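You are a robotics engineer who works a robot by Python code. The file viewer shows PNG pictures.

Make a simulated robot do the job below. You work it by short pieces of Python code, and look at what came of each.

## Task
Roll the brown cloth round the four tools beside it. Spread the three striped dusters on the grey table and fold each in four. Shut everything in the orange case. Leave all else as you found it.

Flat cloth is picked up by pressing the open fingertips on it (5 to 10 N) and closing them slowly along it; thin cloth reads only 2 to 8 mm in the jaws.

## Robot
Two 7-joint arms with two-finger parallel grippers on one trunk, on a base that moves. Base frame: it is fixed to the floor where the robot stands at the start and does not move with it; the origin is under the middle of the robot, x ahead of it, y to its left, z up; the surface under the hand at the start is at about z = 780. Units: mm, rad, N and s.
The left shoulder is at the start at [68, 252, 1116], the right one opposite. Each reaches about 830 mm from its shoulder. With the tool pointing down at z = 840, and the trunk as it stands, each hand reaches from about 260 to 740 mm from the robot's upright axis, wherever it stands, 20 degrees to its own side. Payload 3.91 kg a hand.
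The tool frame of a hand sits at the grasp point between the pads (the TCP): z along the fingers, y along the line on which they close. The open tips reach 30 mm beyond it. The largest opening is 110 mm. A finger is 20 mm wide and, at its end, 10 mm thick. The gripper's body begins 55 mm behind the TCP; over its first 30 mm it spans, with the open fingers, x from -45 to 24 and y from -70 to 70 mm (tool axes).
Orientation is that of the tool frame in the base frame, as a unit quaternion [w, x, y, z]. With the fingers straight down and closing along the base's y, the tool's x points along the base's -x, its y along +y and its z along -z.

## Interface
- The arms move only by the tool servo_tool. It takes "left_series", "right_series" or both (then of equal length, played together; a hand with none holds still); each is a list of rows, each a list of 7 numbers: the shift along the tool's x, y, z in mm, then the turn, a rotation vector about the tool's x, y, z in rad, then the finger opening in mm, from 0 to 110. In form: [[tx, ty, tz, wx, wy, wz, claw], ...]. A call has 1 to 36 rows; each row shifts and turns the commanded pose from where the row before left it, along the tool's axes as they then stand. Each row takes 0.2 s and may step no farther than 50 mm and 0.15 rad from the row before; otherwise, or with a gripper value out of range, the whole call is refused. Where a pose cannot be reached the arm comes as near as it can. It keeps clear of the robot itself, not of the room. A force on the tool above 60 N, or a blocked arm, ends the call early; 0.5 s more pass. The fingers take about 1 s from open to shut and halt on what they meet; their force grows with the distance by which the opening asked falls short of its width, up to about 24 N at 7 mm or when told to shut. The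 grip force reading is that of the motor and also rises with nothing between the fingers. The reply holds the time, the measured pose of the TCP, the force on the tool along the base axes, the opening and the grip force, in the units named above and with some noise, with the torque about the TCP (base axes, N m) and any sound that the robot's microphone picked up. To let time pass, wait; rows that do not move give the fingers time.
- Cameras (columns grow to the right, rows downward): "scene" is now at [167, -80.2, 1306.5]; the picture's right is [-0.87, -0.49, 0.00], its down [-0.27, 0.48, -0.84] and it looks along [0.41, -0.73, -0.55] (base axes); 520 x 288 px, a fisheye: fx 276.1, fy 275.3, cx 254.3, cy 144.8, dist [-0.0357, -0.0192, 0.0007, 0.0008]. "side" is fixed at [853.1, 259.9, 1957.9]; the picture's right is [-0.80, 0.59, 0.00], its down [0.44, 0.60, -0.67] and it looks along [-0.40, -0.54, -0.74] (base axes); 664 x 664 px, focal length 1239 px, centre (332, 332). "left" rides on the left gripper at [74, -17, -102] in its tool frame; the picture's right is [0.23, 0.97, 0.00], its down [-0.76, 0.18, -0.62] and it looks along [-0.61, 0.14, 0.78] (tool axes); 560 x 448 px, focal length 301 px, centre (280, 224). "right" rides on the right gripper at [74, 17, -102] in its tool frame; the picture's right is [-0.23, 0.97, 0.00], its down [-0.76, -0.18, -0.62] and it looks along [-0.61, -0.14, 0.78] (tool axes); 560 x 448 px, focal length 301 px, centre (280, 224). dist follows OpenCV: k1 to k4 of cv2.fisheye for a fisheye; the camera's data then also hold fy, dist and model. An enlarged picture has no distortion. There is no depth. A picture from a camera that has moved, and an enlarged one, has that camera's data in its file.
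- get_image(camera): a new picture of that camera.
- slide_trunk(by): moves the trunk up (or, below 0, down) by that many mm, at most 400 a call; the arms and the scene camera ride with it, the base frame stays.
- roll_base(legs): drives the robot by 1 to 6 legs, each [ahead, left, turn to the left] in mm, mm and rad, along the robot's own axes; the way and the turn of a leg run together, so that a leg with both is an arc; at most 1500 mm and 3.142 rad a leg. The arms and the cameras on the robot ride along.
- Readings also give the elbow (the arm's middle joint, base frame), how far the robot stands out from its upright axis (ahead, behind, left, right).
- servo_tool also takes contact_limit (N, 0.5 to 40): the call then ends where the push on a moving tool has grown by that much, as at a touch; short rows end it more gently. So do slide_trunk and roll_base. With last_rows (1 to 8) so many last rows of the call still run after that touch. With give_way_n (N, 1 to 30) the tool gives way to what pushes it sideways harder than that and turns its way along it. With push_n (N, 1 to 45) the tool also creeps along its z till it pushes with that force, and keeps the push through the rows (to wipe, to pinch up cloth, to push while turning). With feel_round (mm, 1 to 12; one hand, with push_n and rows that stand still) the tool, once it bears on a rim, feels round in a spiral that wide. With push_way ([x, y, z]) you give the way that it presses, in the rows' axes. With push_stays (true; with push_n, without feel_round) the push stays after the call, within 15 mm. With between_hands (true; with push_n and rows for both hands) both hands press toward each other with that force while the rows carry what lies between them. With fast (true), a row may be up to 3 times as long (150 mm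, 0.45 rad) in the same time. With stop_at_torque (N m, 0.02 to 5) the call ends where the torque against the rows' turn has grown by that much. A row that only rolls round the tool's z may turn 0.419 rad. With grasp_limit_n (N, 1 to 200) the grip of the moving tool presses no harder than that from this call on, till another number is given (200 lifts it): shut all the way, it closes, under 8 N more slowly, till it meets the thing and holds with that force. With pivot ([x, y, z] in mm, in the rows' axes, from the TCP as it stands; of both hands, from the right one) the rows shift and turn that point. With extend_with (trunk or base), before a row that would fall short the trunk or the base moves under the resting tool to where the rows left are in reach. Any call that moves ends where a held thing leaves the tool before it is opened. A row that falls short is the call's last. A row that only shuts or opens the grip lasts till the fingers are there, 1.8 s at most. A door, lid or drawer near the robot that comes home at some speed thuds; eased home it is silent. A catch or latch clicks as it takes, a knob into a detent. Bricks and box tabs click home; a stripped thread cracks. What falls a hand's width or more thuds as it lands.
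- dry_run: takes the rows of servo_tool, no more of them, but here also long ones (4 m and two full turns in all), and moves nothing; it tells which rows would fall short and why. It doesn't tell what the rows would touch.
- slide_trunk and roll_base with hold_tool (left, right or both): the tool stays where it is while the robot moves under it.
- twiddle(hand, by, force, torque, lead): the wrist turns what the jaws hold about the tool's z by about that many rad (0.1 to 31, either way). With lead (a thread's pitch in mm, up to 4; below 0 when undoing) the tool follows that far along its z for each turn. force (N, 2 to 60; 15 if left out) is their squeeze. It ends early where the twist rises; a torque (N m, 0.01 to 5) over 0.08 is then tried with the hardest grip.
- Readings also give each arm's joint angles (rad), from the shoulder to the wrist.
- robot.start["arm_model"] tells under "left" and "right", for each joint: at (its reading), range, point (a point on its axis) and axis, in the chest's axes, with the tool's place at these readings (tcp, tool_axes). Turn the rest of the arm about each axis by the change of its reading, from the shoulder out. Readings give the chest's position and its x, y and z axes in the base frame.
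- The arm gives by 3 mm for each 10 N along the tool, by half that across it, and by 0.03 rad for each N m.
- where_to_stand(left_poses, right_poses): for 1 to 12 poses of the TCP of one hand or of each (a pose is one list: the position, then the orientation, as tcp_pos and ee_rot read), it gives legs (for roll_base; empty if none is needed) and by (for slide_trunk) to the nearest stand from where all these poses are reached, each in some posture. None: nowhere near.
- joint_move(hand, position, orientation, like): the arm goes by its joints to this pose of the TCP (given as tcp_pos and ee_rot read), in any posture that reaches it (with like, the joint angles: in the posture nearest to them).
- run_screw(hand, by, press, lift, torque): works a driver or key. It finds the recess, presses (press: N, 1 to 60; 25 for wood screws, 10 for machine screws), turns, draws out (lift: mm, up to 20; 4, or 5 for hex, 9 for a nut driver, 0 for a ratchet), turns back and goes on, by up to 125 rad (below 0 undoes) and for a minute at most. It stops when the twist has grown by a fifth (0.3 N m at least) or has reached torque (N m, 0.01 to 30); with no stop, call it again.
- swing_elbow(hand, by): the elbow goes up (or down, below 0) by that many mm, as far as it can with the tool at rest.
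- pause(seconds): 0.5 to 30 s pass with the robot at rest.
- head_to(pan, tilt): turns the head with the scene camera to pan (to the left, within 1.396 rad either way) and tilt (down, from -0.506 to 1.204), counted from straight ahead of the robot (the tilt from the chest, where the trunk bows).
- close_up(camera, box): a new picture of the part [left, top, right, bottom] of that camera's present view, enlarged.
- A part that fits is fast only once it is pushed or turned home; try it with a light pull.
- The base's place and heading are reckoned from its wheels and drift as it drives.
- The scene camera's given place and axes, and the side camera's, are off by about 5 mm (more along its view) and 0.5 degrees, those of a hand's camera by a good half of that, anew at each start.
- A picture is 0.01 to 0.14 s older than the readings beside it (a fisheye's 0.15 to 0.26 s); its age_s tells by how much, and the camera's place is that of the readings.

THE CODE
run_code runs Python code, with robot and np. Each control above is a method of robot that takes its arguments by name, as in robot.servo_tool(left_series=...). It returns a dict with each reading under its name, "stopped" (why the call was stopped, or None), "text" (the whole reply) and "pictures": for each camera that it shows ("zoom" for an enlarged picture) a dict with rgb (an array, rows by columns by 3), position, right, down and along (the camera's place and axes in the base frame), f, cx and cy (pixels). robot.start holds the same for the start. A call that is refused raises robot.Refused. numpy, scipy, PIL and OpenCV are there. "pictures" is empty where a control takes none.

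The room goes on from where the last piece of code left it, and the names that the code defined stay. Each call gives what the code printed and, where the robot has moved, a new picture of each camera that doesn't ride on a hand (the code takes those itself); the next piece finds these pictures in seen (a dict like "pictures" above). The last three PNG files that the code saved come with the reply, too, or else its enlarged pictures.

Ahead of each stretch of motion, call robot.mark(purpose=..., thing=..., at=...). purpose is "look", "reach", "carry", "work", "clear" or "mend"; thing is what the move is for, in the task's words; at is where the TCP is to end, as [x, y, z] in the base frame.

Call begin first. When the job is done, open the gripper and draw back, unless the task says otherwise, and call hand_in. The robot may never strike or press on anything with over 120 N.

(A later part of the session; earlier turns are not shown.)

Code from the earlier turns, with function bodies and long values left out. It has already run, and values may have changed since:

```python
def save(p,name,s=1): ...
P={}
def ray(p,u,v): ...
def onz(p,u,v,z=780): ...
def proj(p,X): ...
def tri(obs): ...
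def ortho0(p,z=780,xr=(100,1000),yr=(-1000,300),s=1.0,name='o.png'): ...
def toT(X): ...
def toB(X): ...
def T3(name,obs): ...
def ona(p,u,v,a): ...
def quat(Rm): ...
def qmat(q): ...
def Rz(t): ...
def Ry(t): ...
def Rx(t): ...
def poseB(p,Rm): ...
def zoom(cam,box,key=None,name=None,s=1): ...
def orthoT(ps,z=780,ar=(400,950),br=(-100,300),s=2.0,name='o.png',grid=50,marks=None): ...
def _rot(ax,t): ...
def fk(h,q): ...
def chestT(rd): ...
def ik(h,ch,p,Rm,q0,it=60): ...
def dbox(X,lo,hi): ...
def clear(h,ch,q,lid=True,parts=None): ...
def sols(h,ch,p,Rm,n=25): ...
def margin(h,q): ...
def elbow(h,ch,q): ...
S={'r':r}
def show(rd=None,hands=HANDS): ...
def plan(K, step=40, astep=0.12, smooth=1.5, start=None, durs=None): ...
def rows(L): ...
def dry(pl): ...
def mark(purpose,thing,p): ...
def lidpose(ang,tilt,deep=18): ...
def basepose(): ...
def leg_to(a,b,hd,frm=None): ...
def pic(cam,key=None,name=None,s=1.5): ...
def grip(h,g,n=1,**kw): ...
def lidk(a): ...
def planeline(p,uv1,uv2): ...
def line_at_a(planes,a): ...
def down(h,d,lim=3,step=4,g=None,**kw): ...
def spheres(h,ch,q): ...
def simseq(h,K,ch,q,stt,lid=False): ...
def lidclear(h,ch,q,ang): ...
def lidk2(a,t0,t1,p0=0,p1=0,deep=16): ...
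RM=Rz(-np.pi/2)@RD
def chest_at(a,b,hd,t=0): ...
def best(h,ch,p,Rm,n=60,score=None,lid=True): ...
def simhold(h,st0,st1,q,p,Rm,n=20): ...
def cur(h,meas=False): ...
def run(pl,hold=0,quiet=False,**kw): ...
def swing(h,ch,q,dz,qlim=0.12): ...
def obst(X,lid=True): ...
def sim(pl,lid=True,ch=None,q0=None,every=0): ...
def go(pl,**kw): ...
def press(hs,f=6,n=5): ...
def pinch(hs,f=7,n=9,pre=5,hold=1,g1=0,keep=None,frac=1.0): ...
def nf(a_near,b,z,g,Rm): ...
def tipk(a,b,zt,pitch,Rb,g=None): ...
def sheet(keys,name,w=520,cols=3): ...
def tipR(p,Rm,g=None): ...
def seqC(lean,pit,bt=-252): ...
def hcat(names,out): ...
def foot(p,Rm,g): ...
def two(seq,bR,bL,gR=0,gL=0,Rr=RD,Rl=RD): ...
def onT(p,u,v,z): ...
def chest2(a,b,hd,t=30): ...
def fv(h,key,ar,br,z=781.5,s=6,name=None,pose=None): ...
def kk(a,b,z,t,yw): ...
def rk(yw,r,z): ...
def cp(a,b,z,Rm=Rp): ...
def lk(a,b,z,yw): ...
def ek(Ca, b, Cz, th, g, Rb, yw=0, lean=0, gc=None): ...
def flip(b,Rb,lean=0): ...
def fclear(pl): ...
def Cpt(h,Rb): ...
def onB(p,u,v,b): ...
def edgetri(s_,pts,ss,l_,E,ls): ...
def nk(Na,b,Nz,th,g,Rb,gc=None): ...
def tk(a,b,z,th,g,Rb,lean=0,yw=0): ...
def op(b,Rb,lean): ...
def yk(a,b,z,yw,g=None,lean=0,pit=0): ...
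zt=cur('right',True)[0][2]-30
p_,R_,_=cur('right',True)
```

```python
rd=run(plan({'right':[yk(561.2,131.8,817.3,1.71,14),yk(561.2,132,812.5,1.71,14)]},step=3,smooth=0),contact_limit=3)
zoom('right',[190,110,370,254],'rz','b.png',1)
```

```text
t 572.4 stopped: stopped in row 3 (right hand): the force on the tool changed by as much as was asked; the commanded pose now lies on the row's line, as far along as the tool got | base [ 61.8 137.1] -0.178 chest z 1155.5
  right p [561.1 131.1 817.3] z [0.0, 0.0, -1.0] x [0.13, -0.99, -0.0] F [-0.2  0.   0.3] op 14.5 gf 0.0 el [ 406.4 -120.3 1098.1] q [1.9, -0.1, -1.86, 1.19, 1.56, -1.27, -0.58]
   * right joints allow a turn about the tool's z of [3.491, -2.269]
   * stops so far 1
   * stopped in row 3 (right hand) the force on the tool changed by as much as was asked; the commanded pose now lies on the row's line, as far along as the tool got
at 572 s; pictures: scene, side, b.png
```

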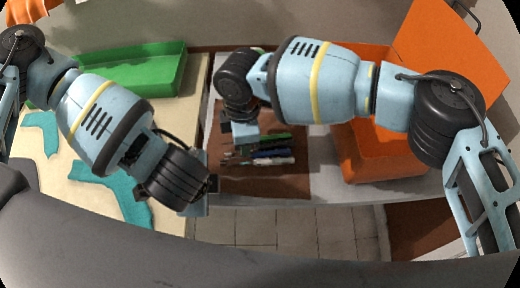

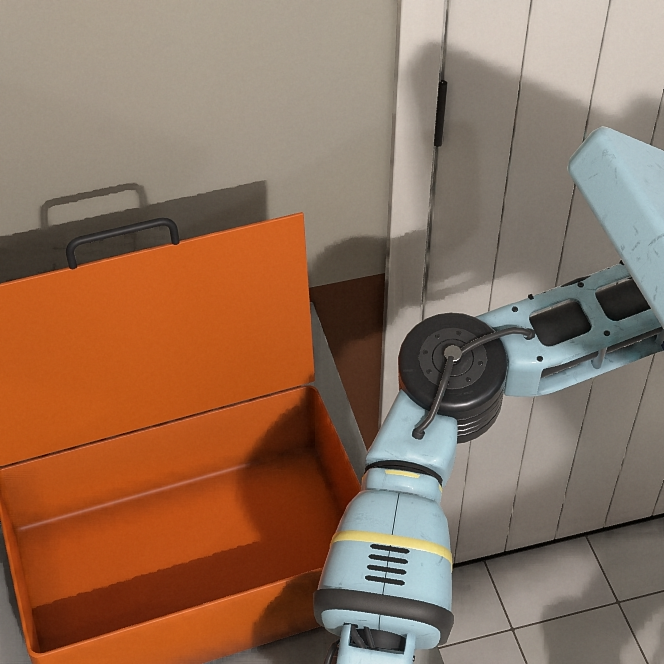

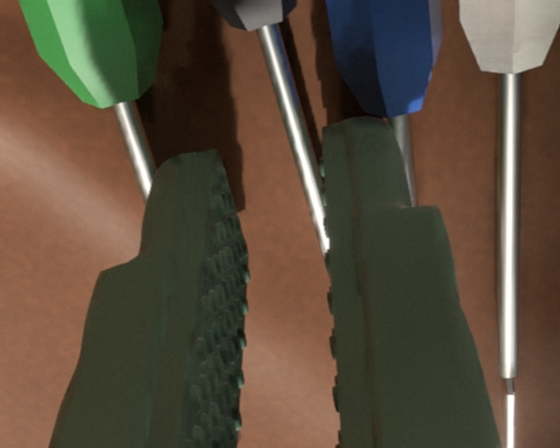

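```python
p0=cur('right',True)[0]
run(plan({'right':[yk(555,131.3,816.9,1.71,14),yk(555.5,131.5,821,1.71,14),yk(559.3,133.5,821,1.72,14)]},step=3.5,smooth=0),quiet=True)
zoom('right',[190,110,370,254],'rz','a.png',1)
rd=down('right',8.5,lim=3,step=3)
zoom('right',[190,110,370,254],'rz','b.png',1);hcat(['a.png','b.png'],'c.png')
```

```text
t 574.6 stopped: None | base [ 61.8 137.1] -0.178 chest z 1155.5
  right p [559.4 134.  812.4] z [0.0, 0.0, -1.0] x [0.15, -0.99, -0.0] F [-0.4 -0.  -0.4] op 14.5 gf 0.0 el [ 405.1 -117.8 1093.8] q [1.89, -0.1, -1.86, 1.18, 1.54, -1.27, -0.6]
   * right joints allow a turn about the tool's z of [3.665, -2.269]
   * stops so far 1
at 575 s; pictures: scene, side, a.png, b.png, c.png
```

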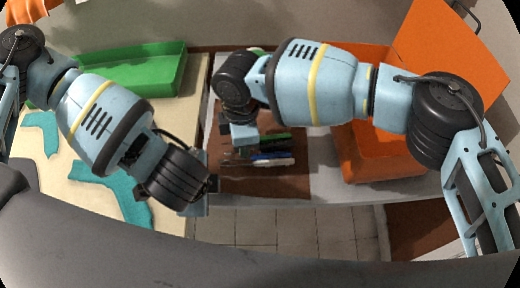

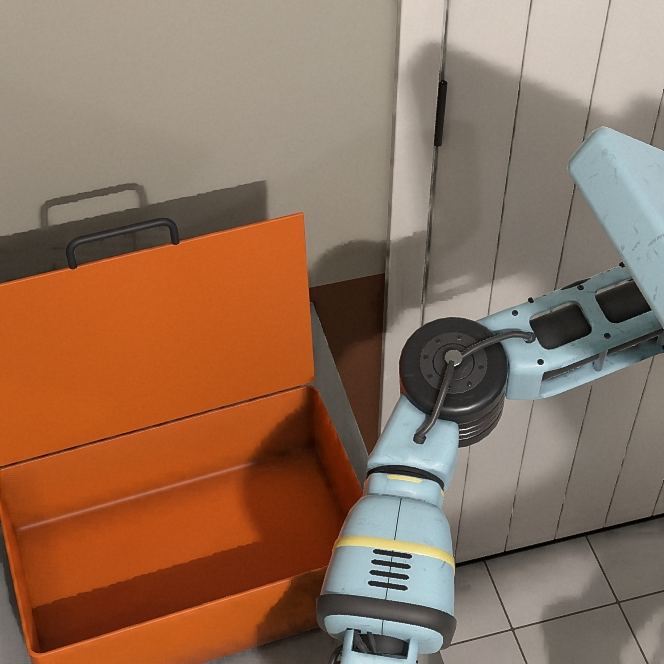

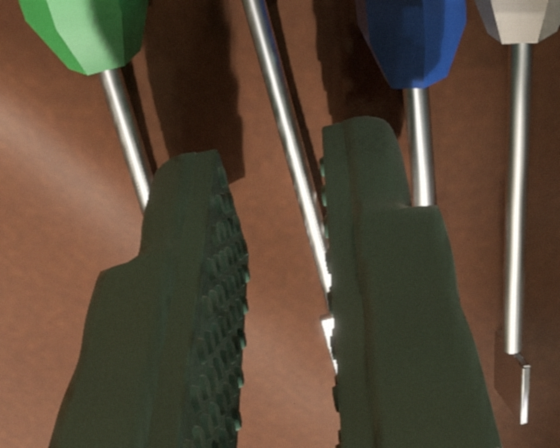

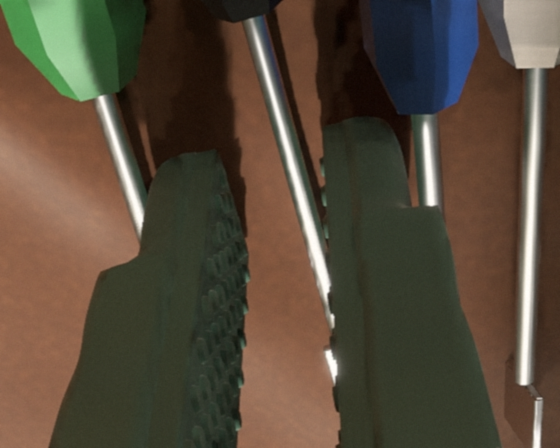

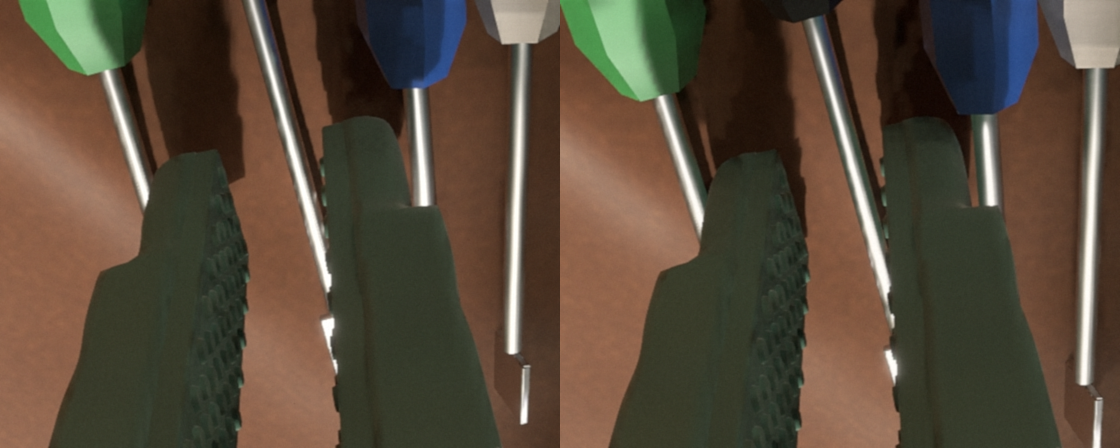

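```python
grip('right',0)
mark('carry','black tool',(562,90,812.5))
run(plan({'right':[yk(562,131,845,1.72,0)]},step=14,smooth=1.0))
zoom('scene',[185,80,325,210],'z','z.png',1);pic('right','r','r.png',1);hcat(['z.png','r.png'],'c.png')
```

```text
t 575.2 stopped: None | base [ 61.8 137.1] -0.178 chest z 1155.5
  right p [559.4 134.  812.4] z [0.0, 0.0, -1.0] x [0.15, -0.99, -0.0] F [-0.3 -0.  -0.4] op 1.8 gf 24.1 el [ 405.1 -117.8 1093.8] q [1.89, -0.1, -1.86, 1.18, 1.54, -1.27, -0.6]
   * left_mean force [0.54, 0.57, 0.23]
   * right_mean force [-0.41, 0.12, -0.45]
   * right joints allow a turn about the tool's z of [3.665, -2.269]
   * stops so far 1
t 576.3 stopped: None | base [ 61.8 137.1] -0.178 chest z 1155.5
  right p [561.1 131.4 845. ] z [0.0, 0.0, -1.0] x [0.15, -0.99, -0.0] F [-0.4 -0.  -0.7] op 1.8 gf 24.4 el [ 407.4 -126.5 1110.9] q [1.94, -0.08, -1.81, 1.23, 1.57, -1.32, -0.59]
   * right joints allow a turn about the tool's z of [3.491, -2.269]
   * stops so far 1
at 576 s; pictures: scene, side, z.png, r.png, c.png
```

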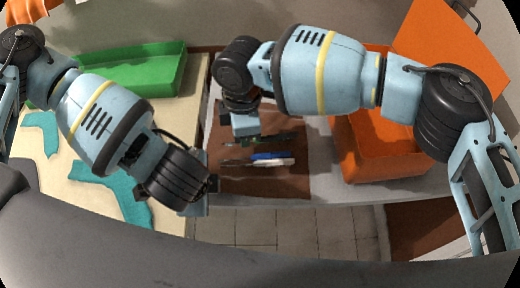

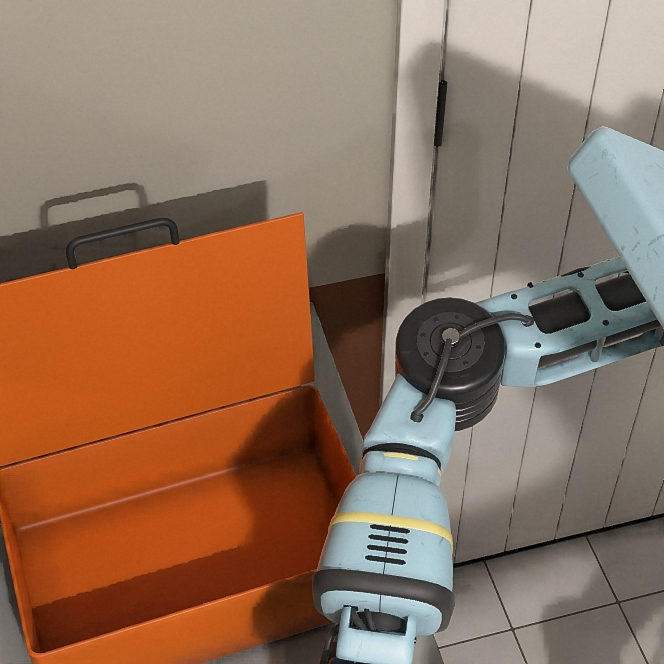

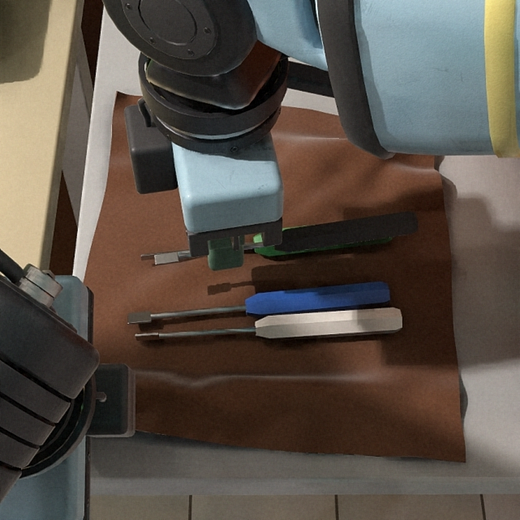

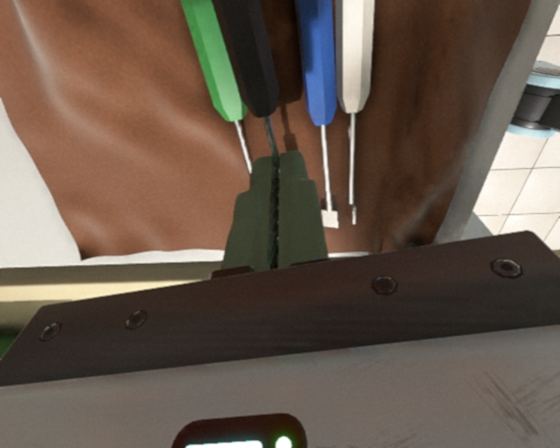

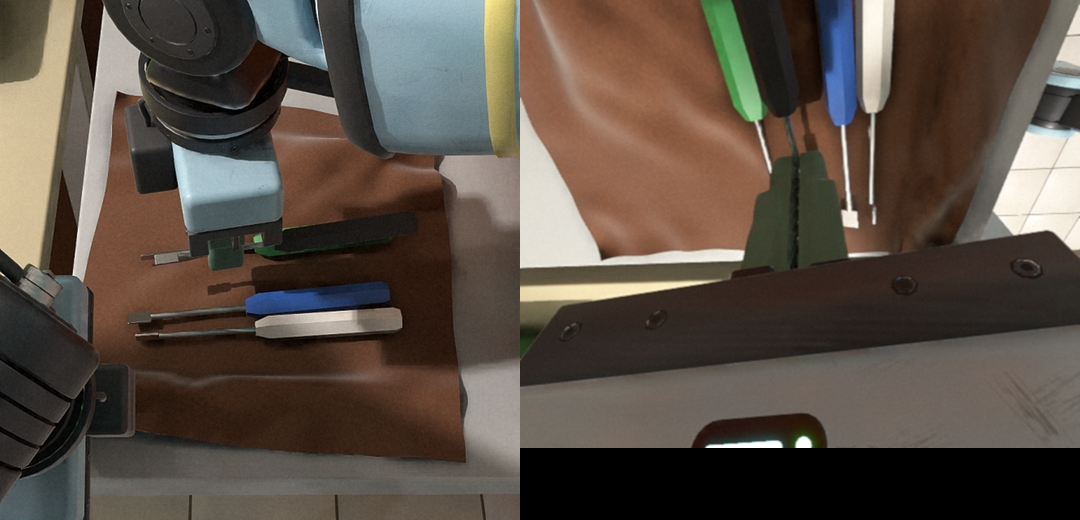

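```python
K={'right':[yk(585,105,852,0.6,0),yk(585,92,850,-0.7,0),yk(564,90,840,-1.5,0),yk(563,90,836,-1.5,0)]}
pl=plan(K,step=[30,30,30,8],astep=0.28,smooth=1.5)
try: go(pl)
except robot.Refused as e:
    print('refused',e); go(plan(K,step=[30,30,30,8],astep=0.14,smooth=1.5))
zoom('scene',[185,80,325,210],'z','z.png',1);pic('right','r','r.png',1);hcat(['z.png','r.png'],'c.png')
fv('right','r',(500,620),(0,230),z=789,s=4,name='a.png')
```

```text
sim right worst (102, 'caseL', 'body', 9) arm (108, 'caseL', 'fore', 14) ok True q [1.94, 0.03, -1.84, 1.31, 1.56, -1.29, 2.61]
dry 14 rows: every row is in reach
refused row 2 steps farther than a row can; nothing moved
 sim right worst (102, 'caseL', 'body', 17) arm (108, 'caseL', 'fore', 26) ok True q [1.94, 0.03, -1.84, 1.31, 1.56, -1.29, 2.61]
dry 26 rows: every row is in reach
t 581.9 stopped: None | base [ 61.8 137.1] -0.178 chest z 1155.1
  right p [564.1  90.  835.4] z [-0.01, -0.01, -1.0] x [-0.07, 1.0, -0.01] F [-0.5 -0.2 -0.6] op 1.8 gf 24.2 el [ 406.4 -157.9 1116.8] q [1.96, 0.02, -1.87, 1.3, 1.6, -1.27, 2.6]
   * right joints allow a turn about the tool's z of [0.349, -5.585]
   * stops so far 1
at 582 s; pictures: scene, side, r.png, c.png, a.png
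```

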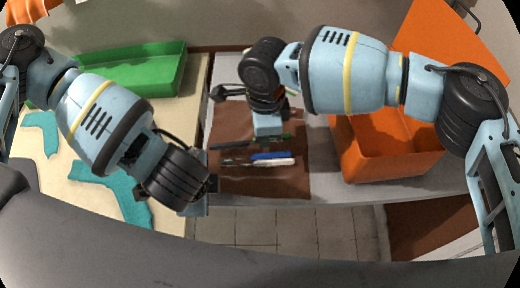

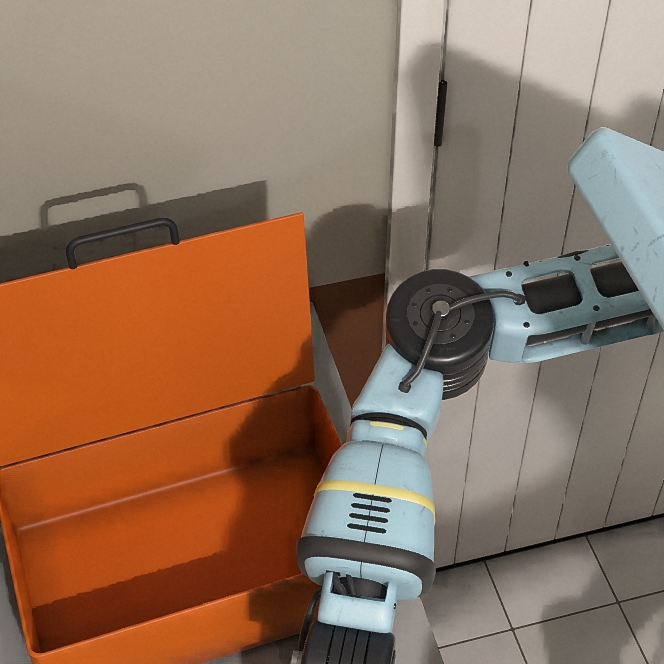

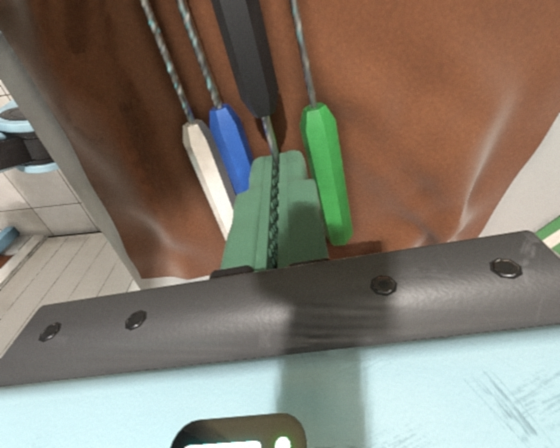

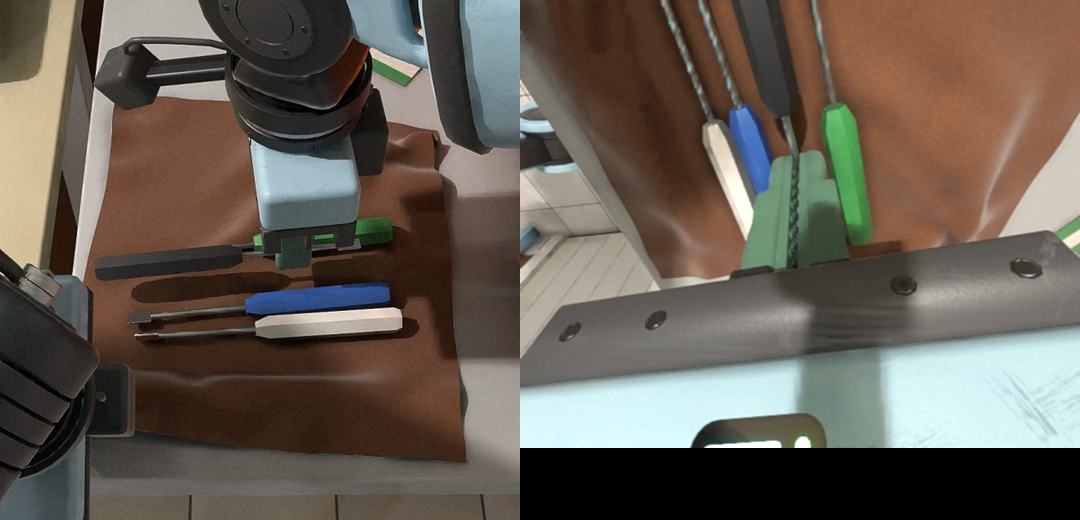

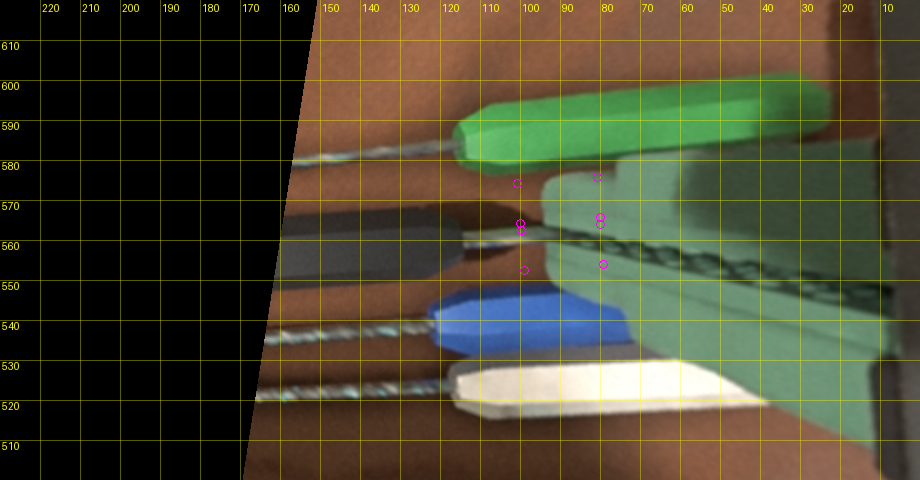

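```python
rd=run(plan({'right':[yk(562.3,90,822,-1.5,0),yk(562.3,90,813,-1.5,0)]},step=[8,4],smooth=0.3),contact_limit=3)
grip('right',13)
mark('work','four tools (push together)',(557,88,815))
run(plan({'right':[yk(562,90,830,-1.5,13),yk(559,88,838,-1.55,60),yk(557,88,834,-1.58,98)]},step=12,durs=[0,2,2],smooth=0.8),hold=1)
zoom('scene',[185,80,325,210],'z','z.png',1);pic('right','r','r.png',1);hcat(['z.png','r.png'],'c.png')
fv('right','r',(490,630),(0,200),z=789,s=4,name='a.png')
```

```text
t 583.3 stopped: None | base [ 61.8 137.1] -0.178 chest z 1155.1
  right p [561.5  89.7 813.9] z [0.0, 0.0, -1.0] x [-0.07, 1.0, 0.0] F [-0.2 -0.1  0. ] op 1.8 gf 23.7 el [ 405.8 -158.3 1103.9] q [1.92, 0.02, -1.89, 1.29, 1.56, -1.23, 2.62]
   * right joints allow a turn about the tool's z of [0.349, -5.585]
   * stops so far 1
t 583.9 stopped: None | base [ 61.8 137.1] -0.178 chest z 1155.1
  right p [561.5  89.6 813.9] z [0.0, 0.01, -1.0] x [-0.07, 1.0, 0.0] F [-0.3 -0.1 -0.4] op 12.9 gf 0.1 el [ 404.8 -158.7 1103.8] q [1.92, 0.02, -1.88, 1.29, 1.56, -1.23, 2.62]
   * left_mean force [0.42, 0.6, 0.04]
   * right_mean force [-0.25, -0.03, -0.29]
   * right joints allow a turn about the tool's z of [0.349, -5.585]
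   * stops so far 1
t 585.7 stopped: None | base [ 61.8 137.1] -0.178 chest z 1156.3
  right p [557.6  88.6 834. ] z [-0.0, -0.0, -1.0] x [0.01, 1.0, -0.0] F [-0.5 -0.1 -0.5] op 97.8 gf 0.0 el [ 406.  -162.3 1118. ] q [1.96, 0.03, -1.88, 1.33, 1.58, -1.26, 2.71]
   * right joints allow a turn about the tool's z of [0.175, -5.585]
   * stops so far 1
at 586 s; pictures: scene, side, r.png, c.png, a.png
```

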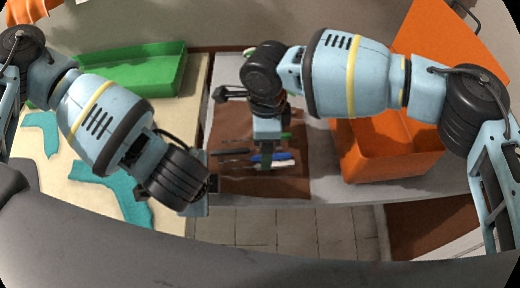

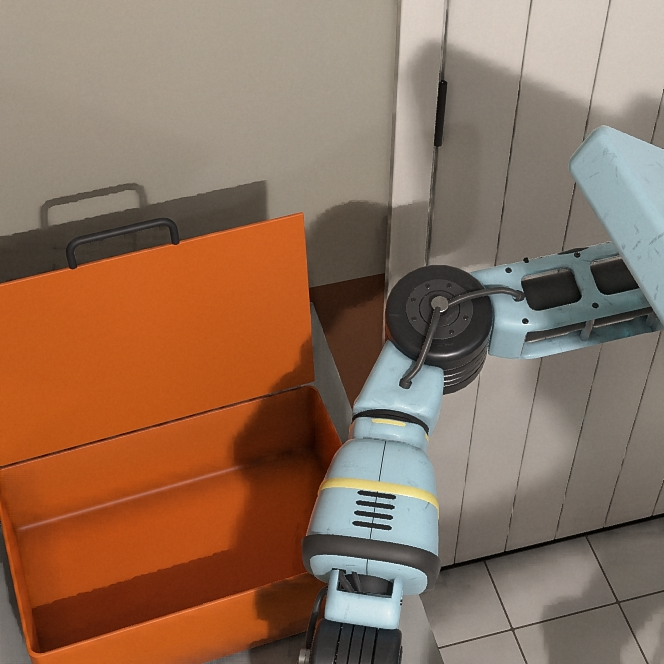

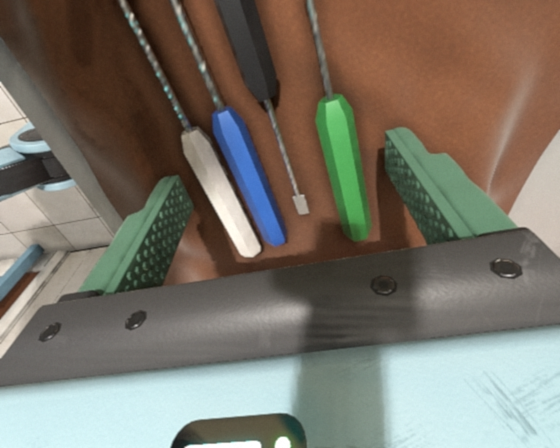

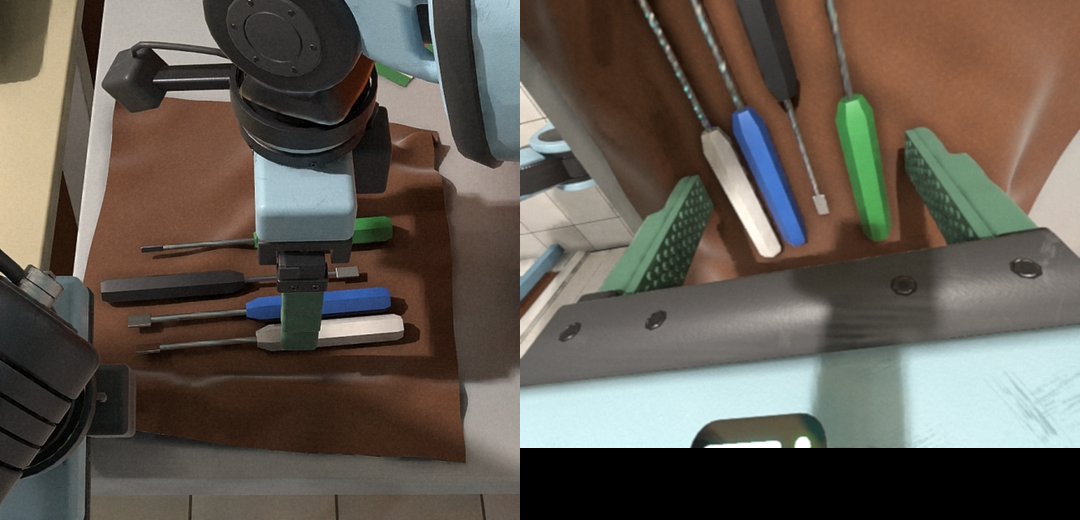

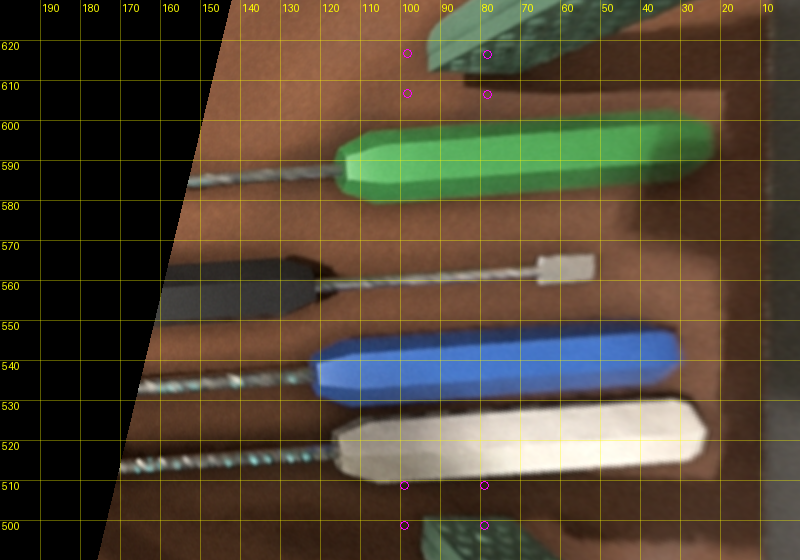

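```python
run(plan({'right':[yk(553.5,86,826,-1.56,98),yk(553.5,86,815,-1.56,98)]},step=8,smooth=0.3),quiet=True)
run(plan({'right':[yk(543,86,815,-1.59,60)]},durs=[5],smooth=0.5),quiet=True,grasp_limit_n=4)
grip('right',44,grasp_limit_n=4)
zoom('scene',[185,80,325,210],'z','z.png',1);pic('right','r','r.png',1);hcat(['z.png','r.png'],'c.png')
fv('right','r',(490,630),(0,200),z=789,s=4,name='a.png')
```

```text
t 593.6 stopped: None | base [ 61.8 137.1] -0.178 chest z 1156.3
  right p [542.8  86.5 815.4] z [0.0, -0.0, -1.0] x [0.01, 1.0, -0.0] F [-0.4  0.   0.1] op 52.0 gf 5.1 el [ 403.3 -168.7 1108. ] q [1.93, 0.05, -1.89, 1.39, 1.54, -1.23, 2.76]
   * left_mean force [0.35, 0.72, 0.44]
   * right_mean force [-0.4, 0.1, -0.12]
   * right joints allow a turn about the tool's z of [0.175, -5.76]
   * stops so far 1
at 594 s; pictures: scene, side, r.png, c.png, a.png
```

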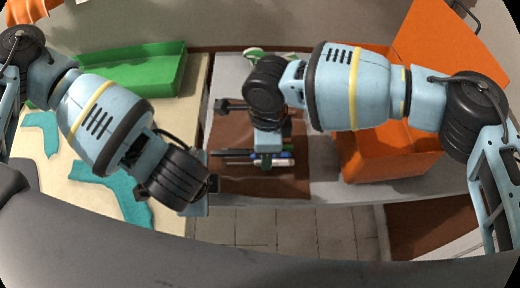

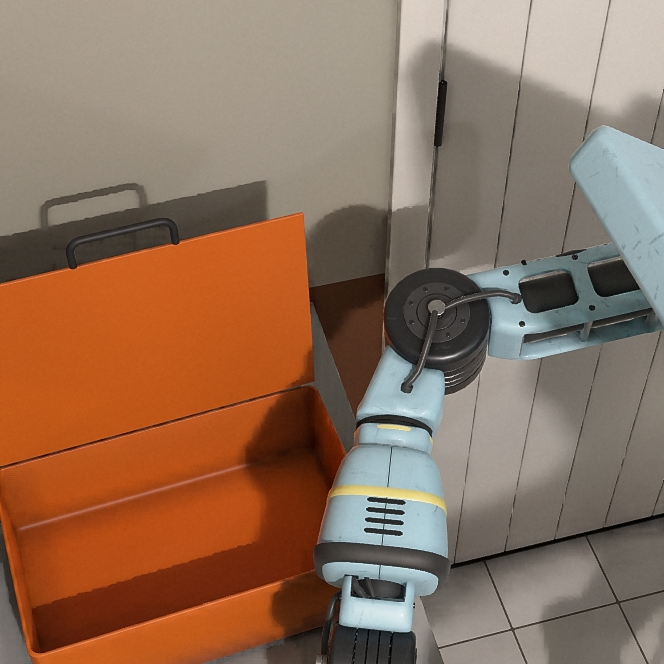

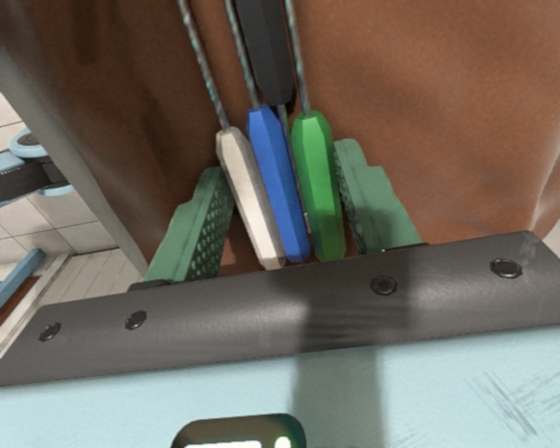

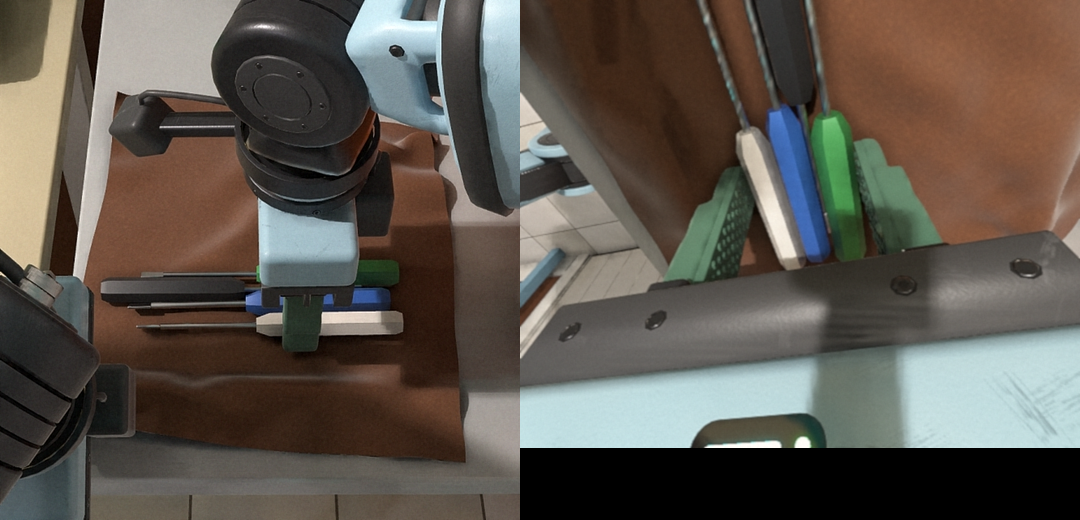

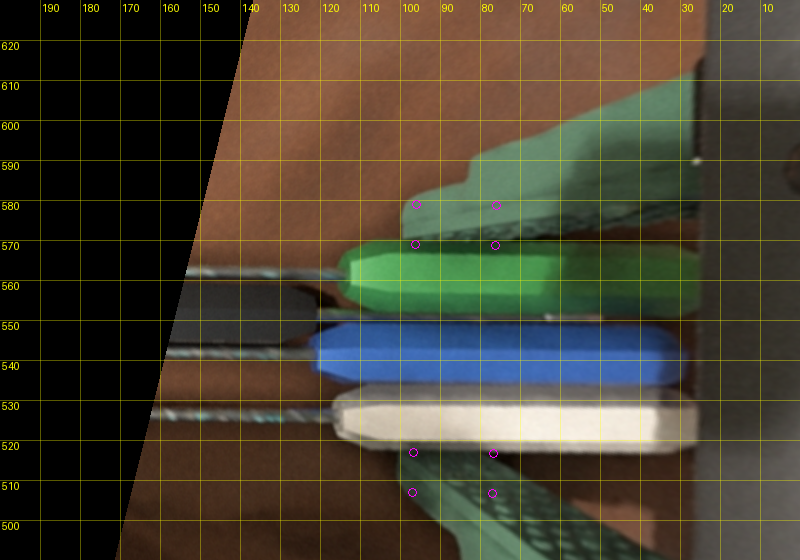

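```python
print(onT(P['z'],466,461,781.5),onT(P['z'],459,375,781.5),onT(P['z'],399,275,789))
K={'right':[yk(543,86,816,-1.58,60),yk(540,82,842,-1.56,60),yk(470,10,840,-1.5,34),yk(460,4,826,-1.5,30)]}
pl=plan(K,step=[10,20,40,14],durs=[1,0,0,0],smooth=1.0)
sim(pl,every=3)
mark('reach','brown cloth, near right corner',K['right'][-1][0])
go(pl,grasp_limit_n=200)
pic('right','r','r.png',1)
fv('right','r',(410,540),(-40,60),z=781.5,s=5,name='a.png');hcat(['a.png','r.png'],'c.png')
```

```text
[440.1  -4.1 781.5] [493.4  -7.1 781.5] [558.8  22.9 789. ]
    right 0 True [542.8  86.5 815.4] el [ 403.6 -168.6 1108.2] [1.93, 0.05, -1.89, 1.38, 1.54, -1.24, 2.76] (89, 'table', 'body')
    right 3 True [538.4  80.5 837.6] el [ 403.1 -180.3 1122.2] [1.97, 0.08, -1.88, 1.45, 1.56, -1.26, 2.76] (104, 'caseL', 'body')
    right 6 True [472.5  13.1 838.5] el [ 378.8 -260.3 1136.7] [2.02, 0.33, -1.93, 1.84, 1.47, -1.22, 2.85] (46, 'caseL', 'body')
    right 8 True [460.   4. 826.] el [ 374.3 -269.2 1131. ] [2.0, 0.36, -1.96, 1.88, 1.43, -1.2, 2.87] (33, 'caseL', 'body')
 sim right worst (33, 'caseL', 'body', 8) arm (65, 'lid', 'elbow', 7) ok True q [2.0, 0.36, -1.96, 1.88, 1.43, -1.2, 2.87]
 sim right worst (33, 'caseL', 'body', 8) arm (65, 'lid', 'elbow', 7) ok True q [2.0, 0.36, -1.96, 1.88, 1.43, -1.2, 2.87]
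dry 8 rows: every row is in reach
t 595.9 stopped: None | base [ 61.8 137.1] -0.178 chest z 1155.7
  right p [459.2   3.6 825.4] z [0.0, 0.0, -1.0] x [-0.07, 1.0, 0.0] F [-0.5 -0.1 -0.4] op 31.5 gf 0.1 el [ 374.8 -268.5 1134. ] q [2.02, 0.36, -1.98, 1.89, 1.44, -1.18, 2.88]
   * right joints allow a turn about the tool's z of [0.175, -5.76]
   * stops so far 1
at 596 s; pictures: scene, side, r.png, a.png, c.png
```

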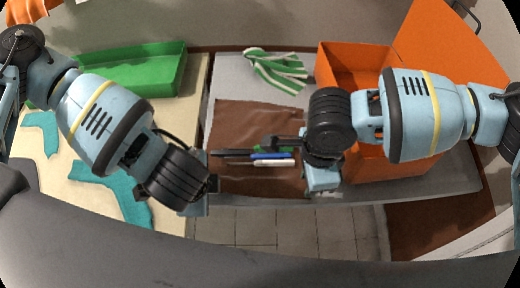

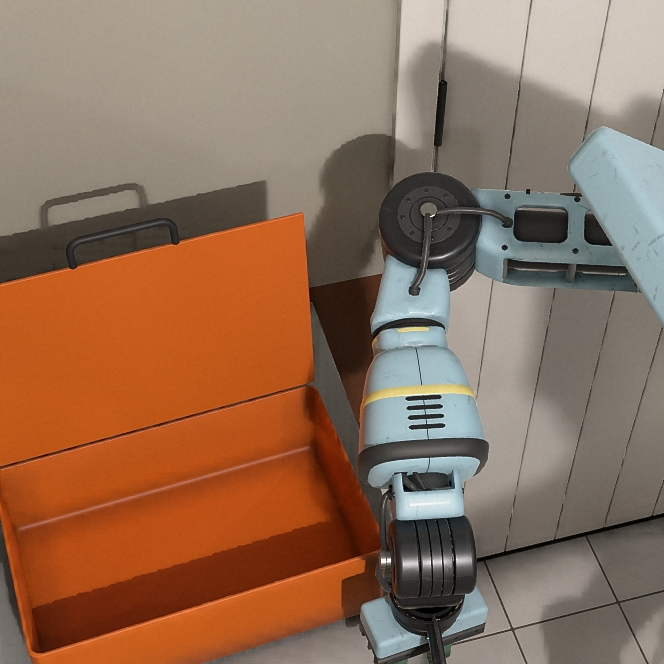

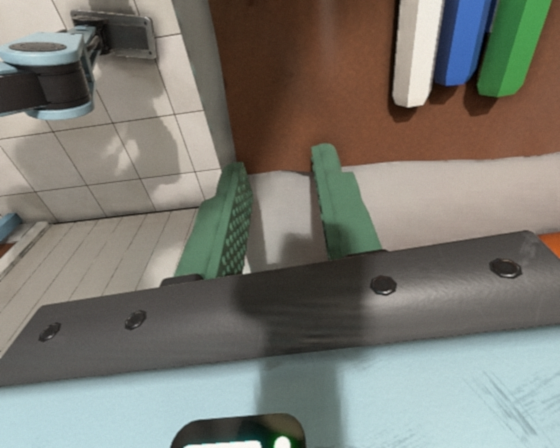

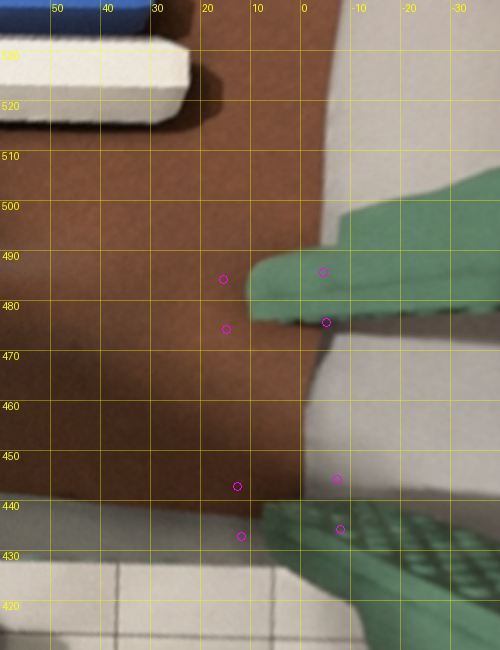

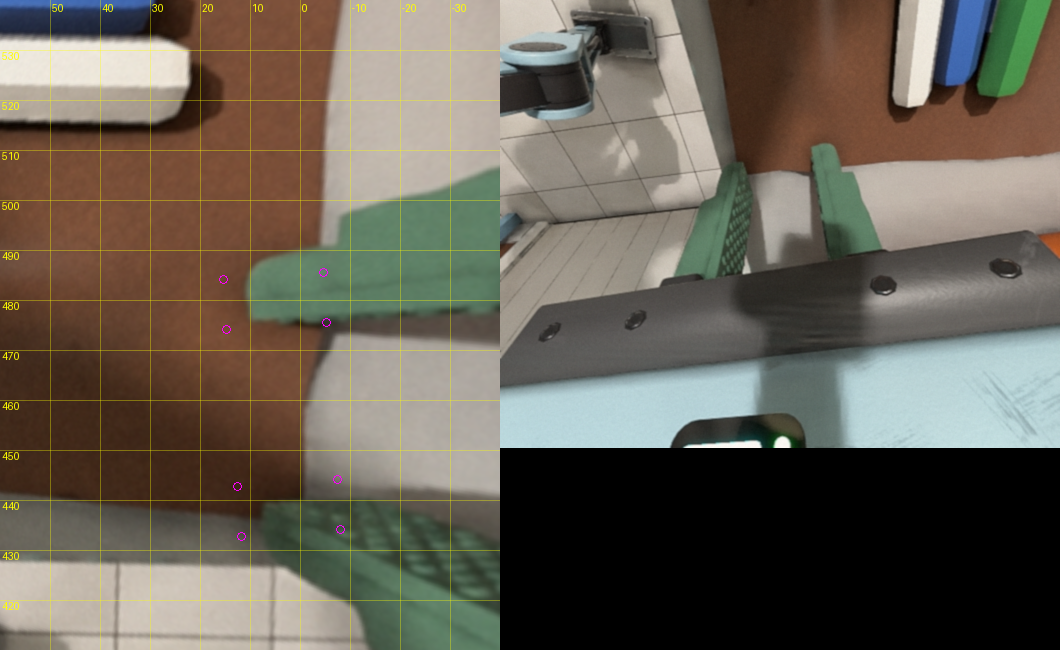

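```python
run(plan({'right':[yk(458,4,812,-1.5,30)]},step=7,smooth=0.3),quiet=True)
pinch(['right'],f=6,n=7,pre=3,keep=(1,0,0),frac=0.7)
zoom('right',[180,90,380,250],'rz','b.png',1)
zoom('scene',[185,80,325,210],'z','z.png',1);hcat(['z.png','b.png'],'c.png')
```

```text
t 599.6 stopped: None | base [ 61.8 137.1] -0.178 chest z 1155.7
  right p [469.    5.2 810.2] z [0.0, 0.01, -1.0] x [-0.07, 1.0, 0.01] F [-2.1  0.1  6. ] op 3.5 gf 24.0 el [ 376.2 -263.6 1121.9] q [1.98, 0.34, -1.98, 1.83, 1.42, -1.17, 2.84]
   * right joints allow a turn about the tool's z of [0.175, -5.76]
   * stops so far 1
at 600 s; pictures: scene, side, b.png, z.png, c.png
```

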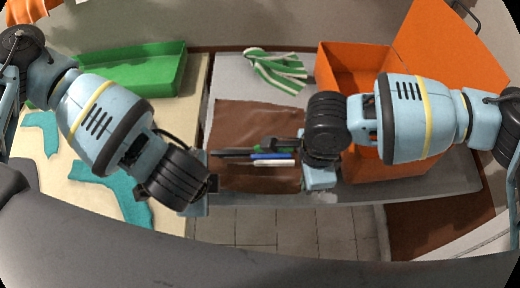

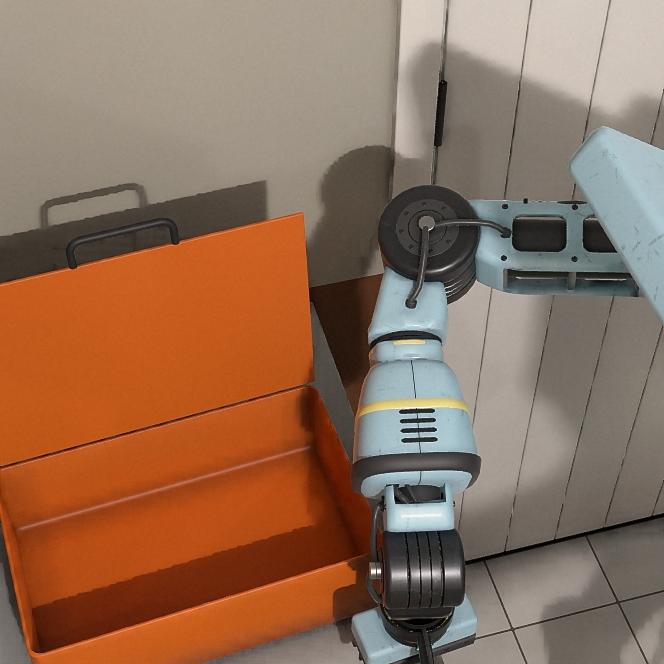

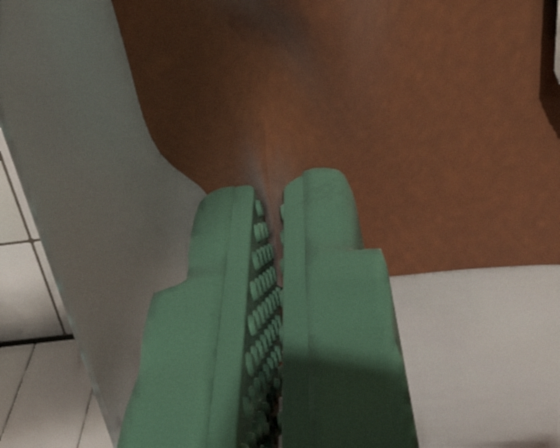

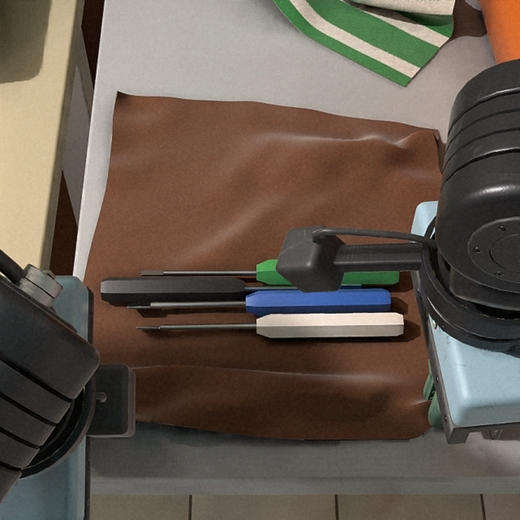

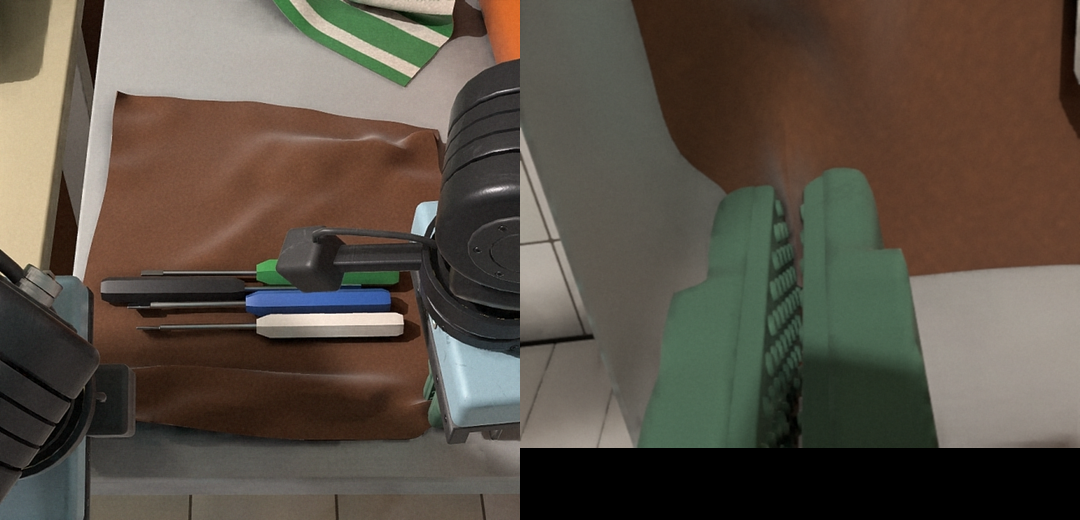

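```python
RMr=Rz(0.07)@RM
K={'right':[tk(472,5,797,0,0,RMr),tk(492,4,820,-0.12,0,RMr),tk(520,3,826,-0.3,0,RMr),tk(545,1,813,-0.48,0,RMr),tk(554,0,802,-0.58,0,RMr)],
   'left':[tk(474,221,808,0.25,0,RM),tk(497,220,832,0.05,0,RM),tk(530,219,838,-0.22,0,RM),tk(558,217,820,-0.46,0,RM),tk(570,216,802,-0.58,0,RM)]}
pl=plan(K,step=[12,16,16,16,10],smooth=1.0)
mark('work','brown cloth, near flap over the tools',K['right'][-1][0])
go(pl)
zoom('scene',[185,80,325,210],'z','z.png',1)
pic('left','l','l.png',1); pic('right','r','r.png',1); hcat(['l.png','r.png'],'lr.png')
orthoT(P['z'],z=795,ar=(460,740),br=(-60,260),s=2.5,name='o.png',grid=20)
```

```text
sim right worst (15, 'caseL', 'body', 13) arm (54, 'caseL', 'fore', 14) ok True q [1.83, -0.12, -1.87, 0.55, 1.97, -1.78, 1.98]
 sim left worst (62, 'table', 'body', 14) arm (148, 'tray', 'wrist', 14) ok True q [1.96, 0.39, -2.02, 1.14, 2.18, -1.51, -0.78]
dry 14 rows: every row is in reach
t 602.7 stopped: None | base [ 61.8 137.1] -0.178 chest z 1155.3
  right p [570.3  -0.5 826.7] z [-0.54, -0.0, -0.84] x [-0.06, 1.0, 0.03] F [-0.6 -0.  -0.5] op 2.3 gf 24.3 el [ 402.  -114.7 1074.1] q [1.83, -0.11, -1.85, 0.56, 1.96, -1.78, 1.99]
  left p [586.6 216.3 827.5] z [-0.55, -0.0, -0.84] x [-0.0, 1.0, -0.0] F [-1.5 -1.6 -1.6] op 1.8 gf 23.8 el [ 496.5  419.6 1113.9] q [1.96, 0.4, -2.0, 1.14, 2.16, -1.52, -0.77]
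   * left joints allow a turn about the tool's z of [2.269, -4.014]
   * right joints allow a turn about the tool's z of [1.047, -4.887]
   * stops so far 1
at 603 s; pictures: scene, side, r.png, lr.png, o.png
```

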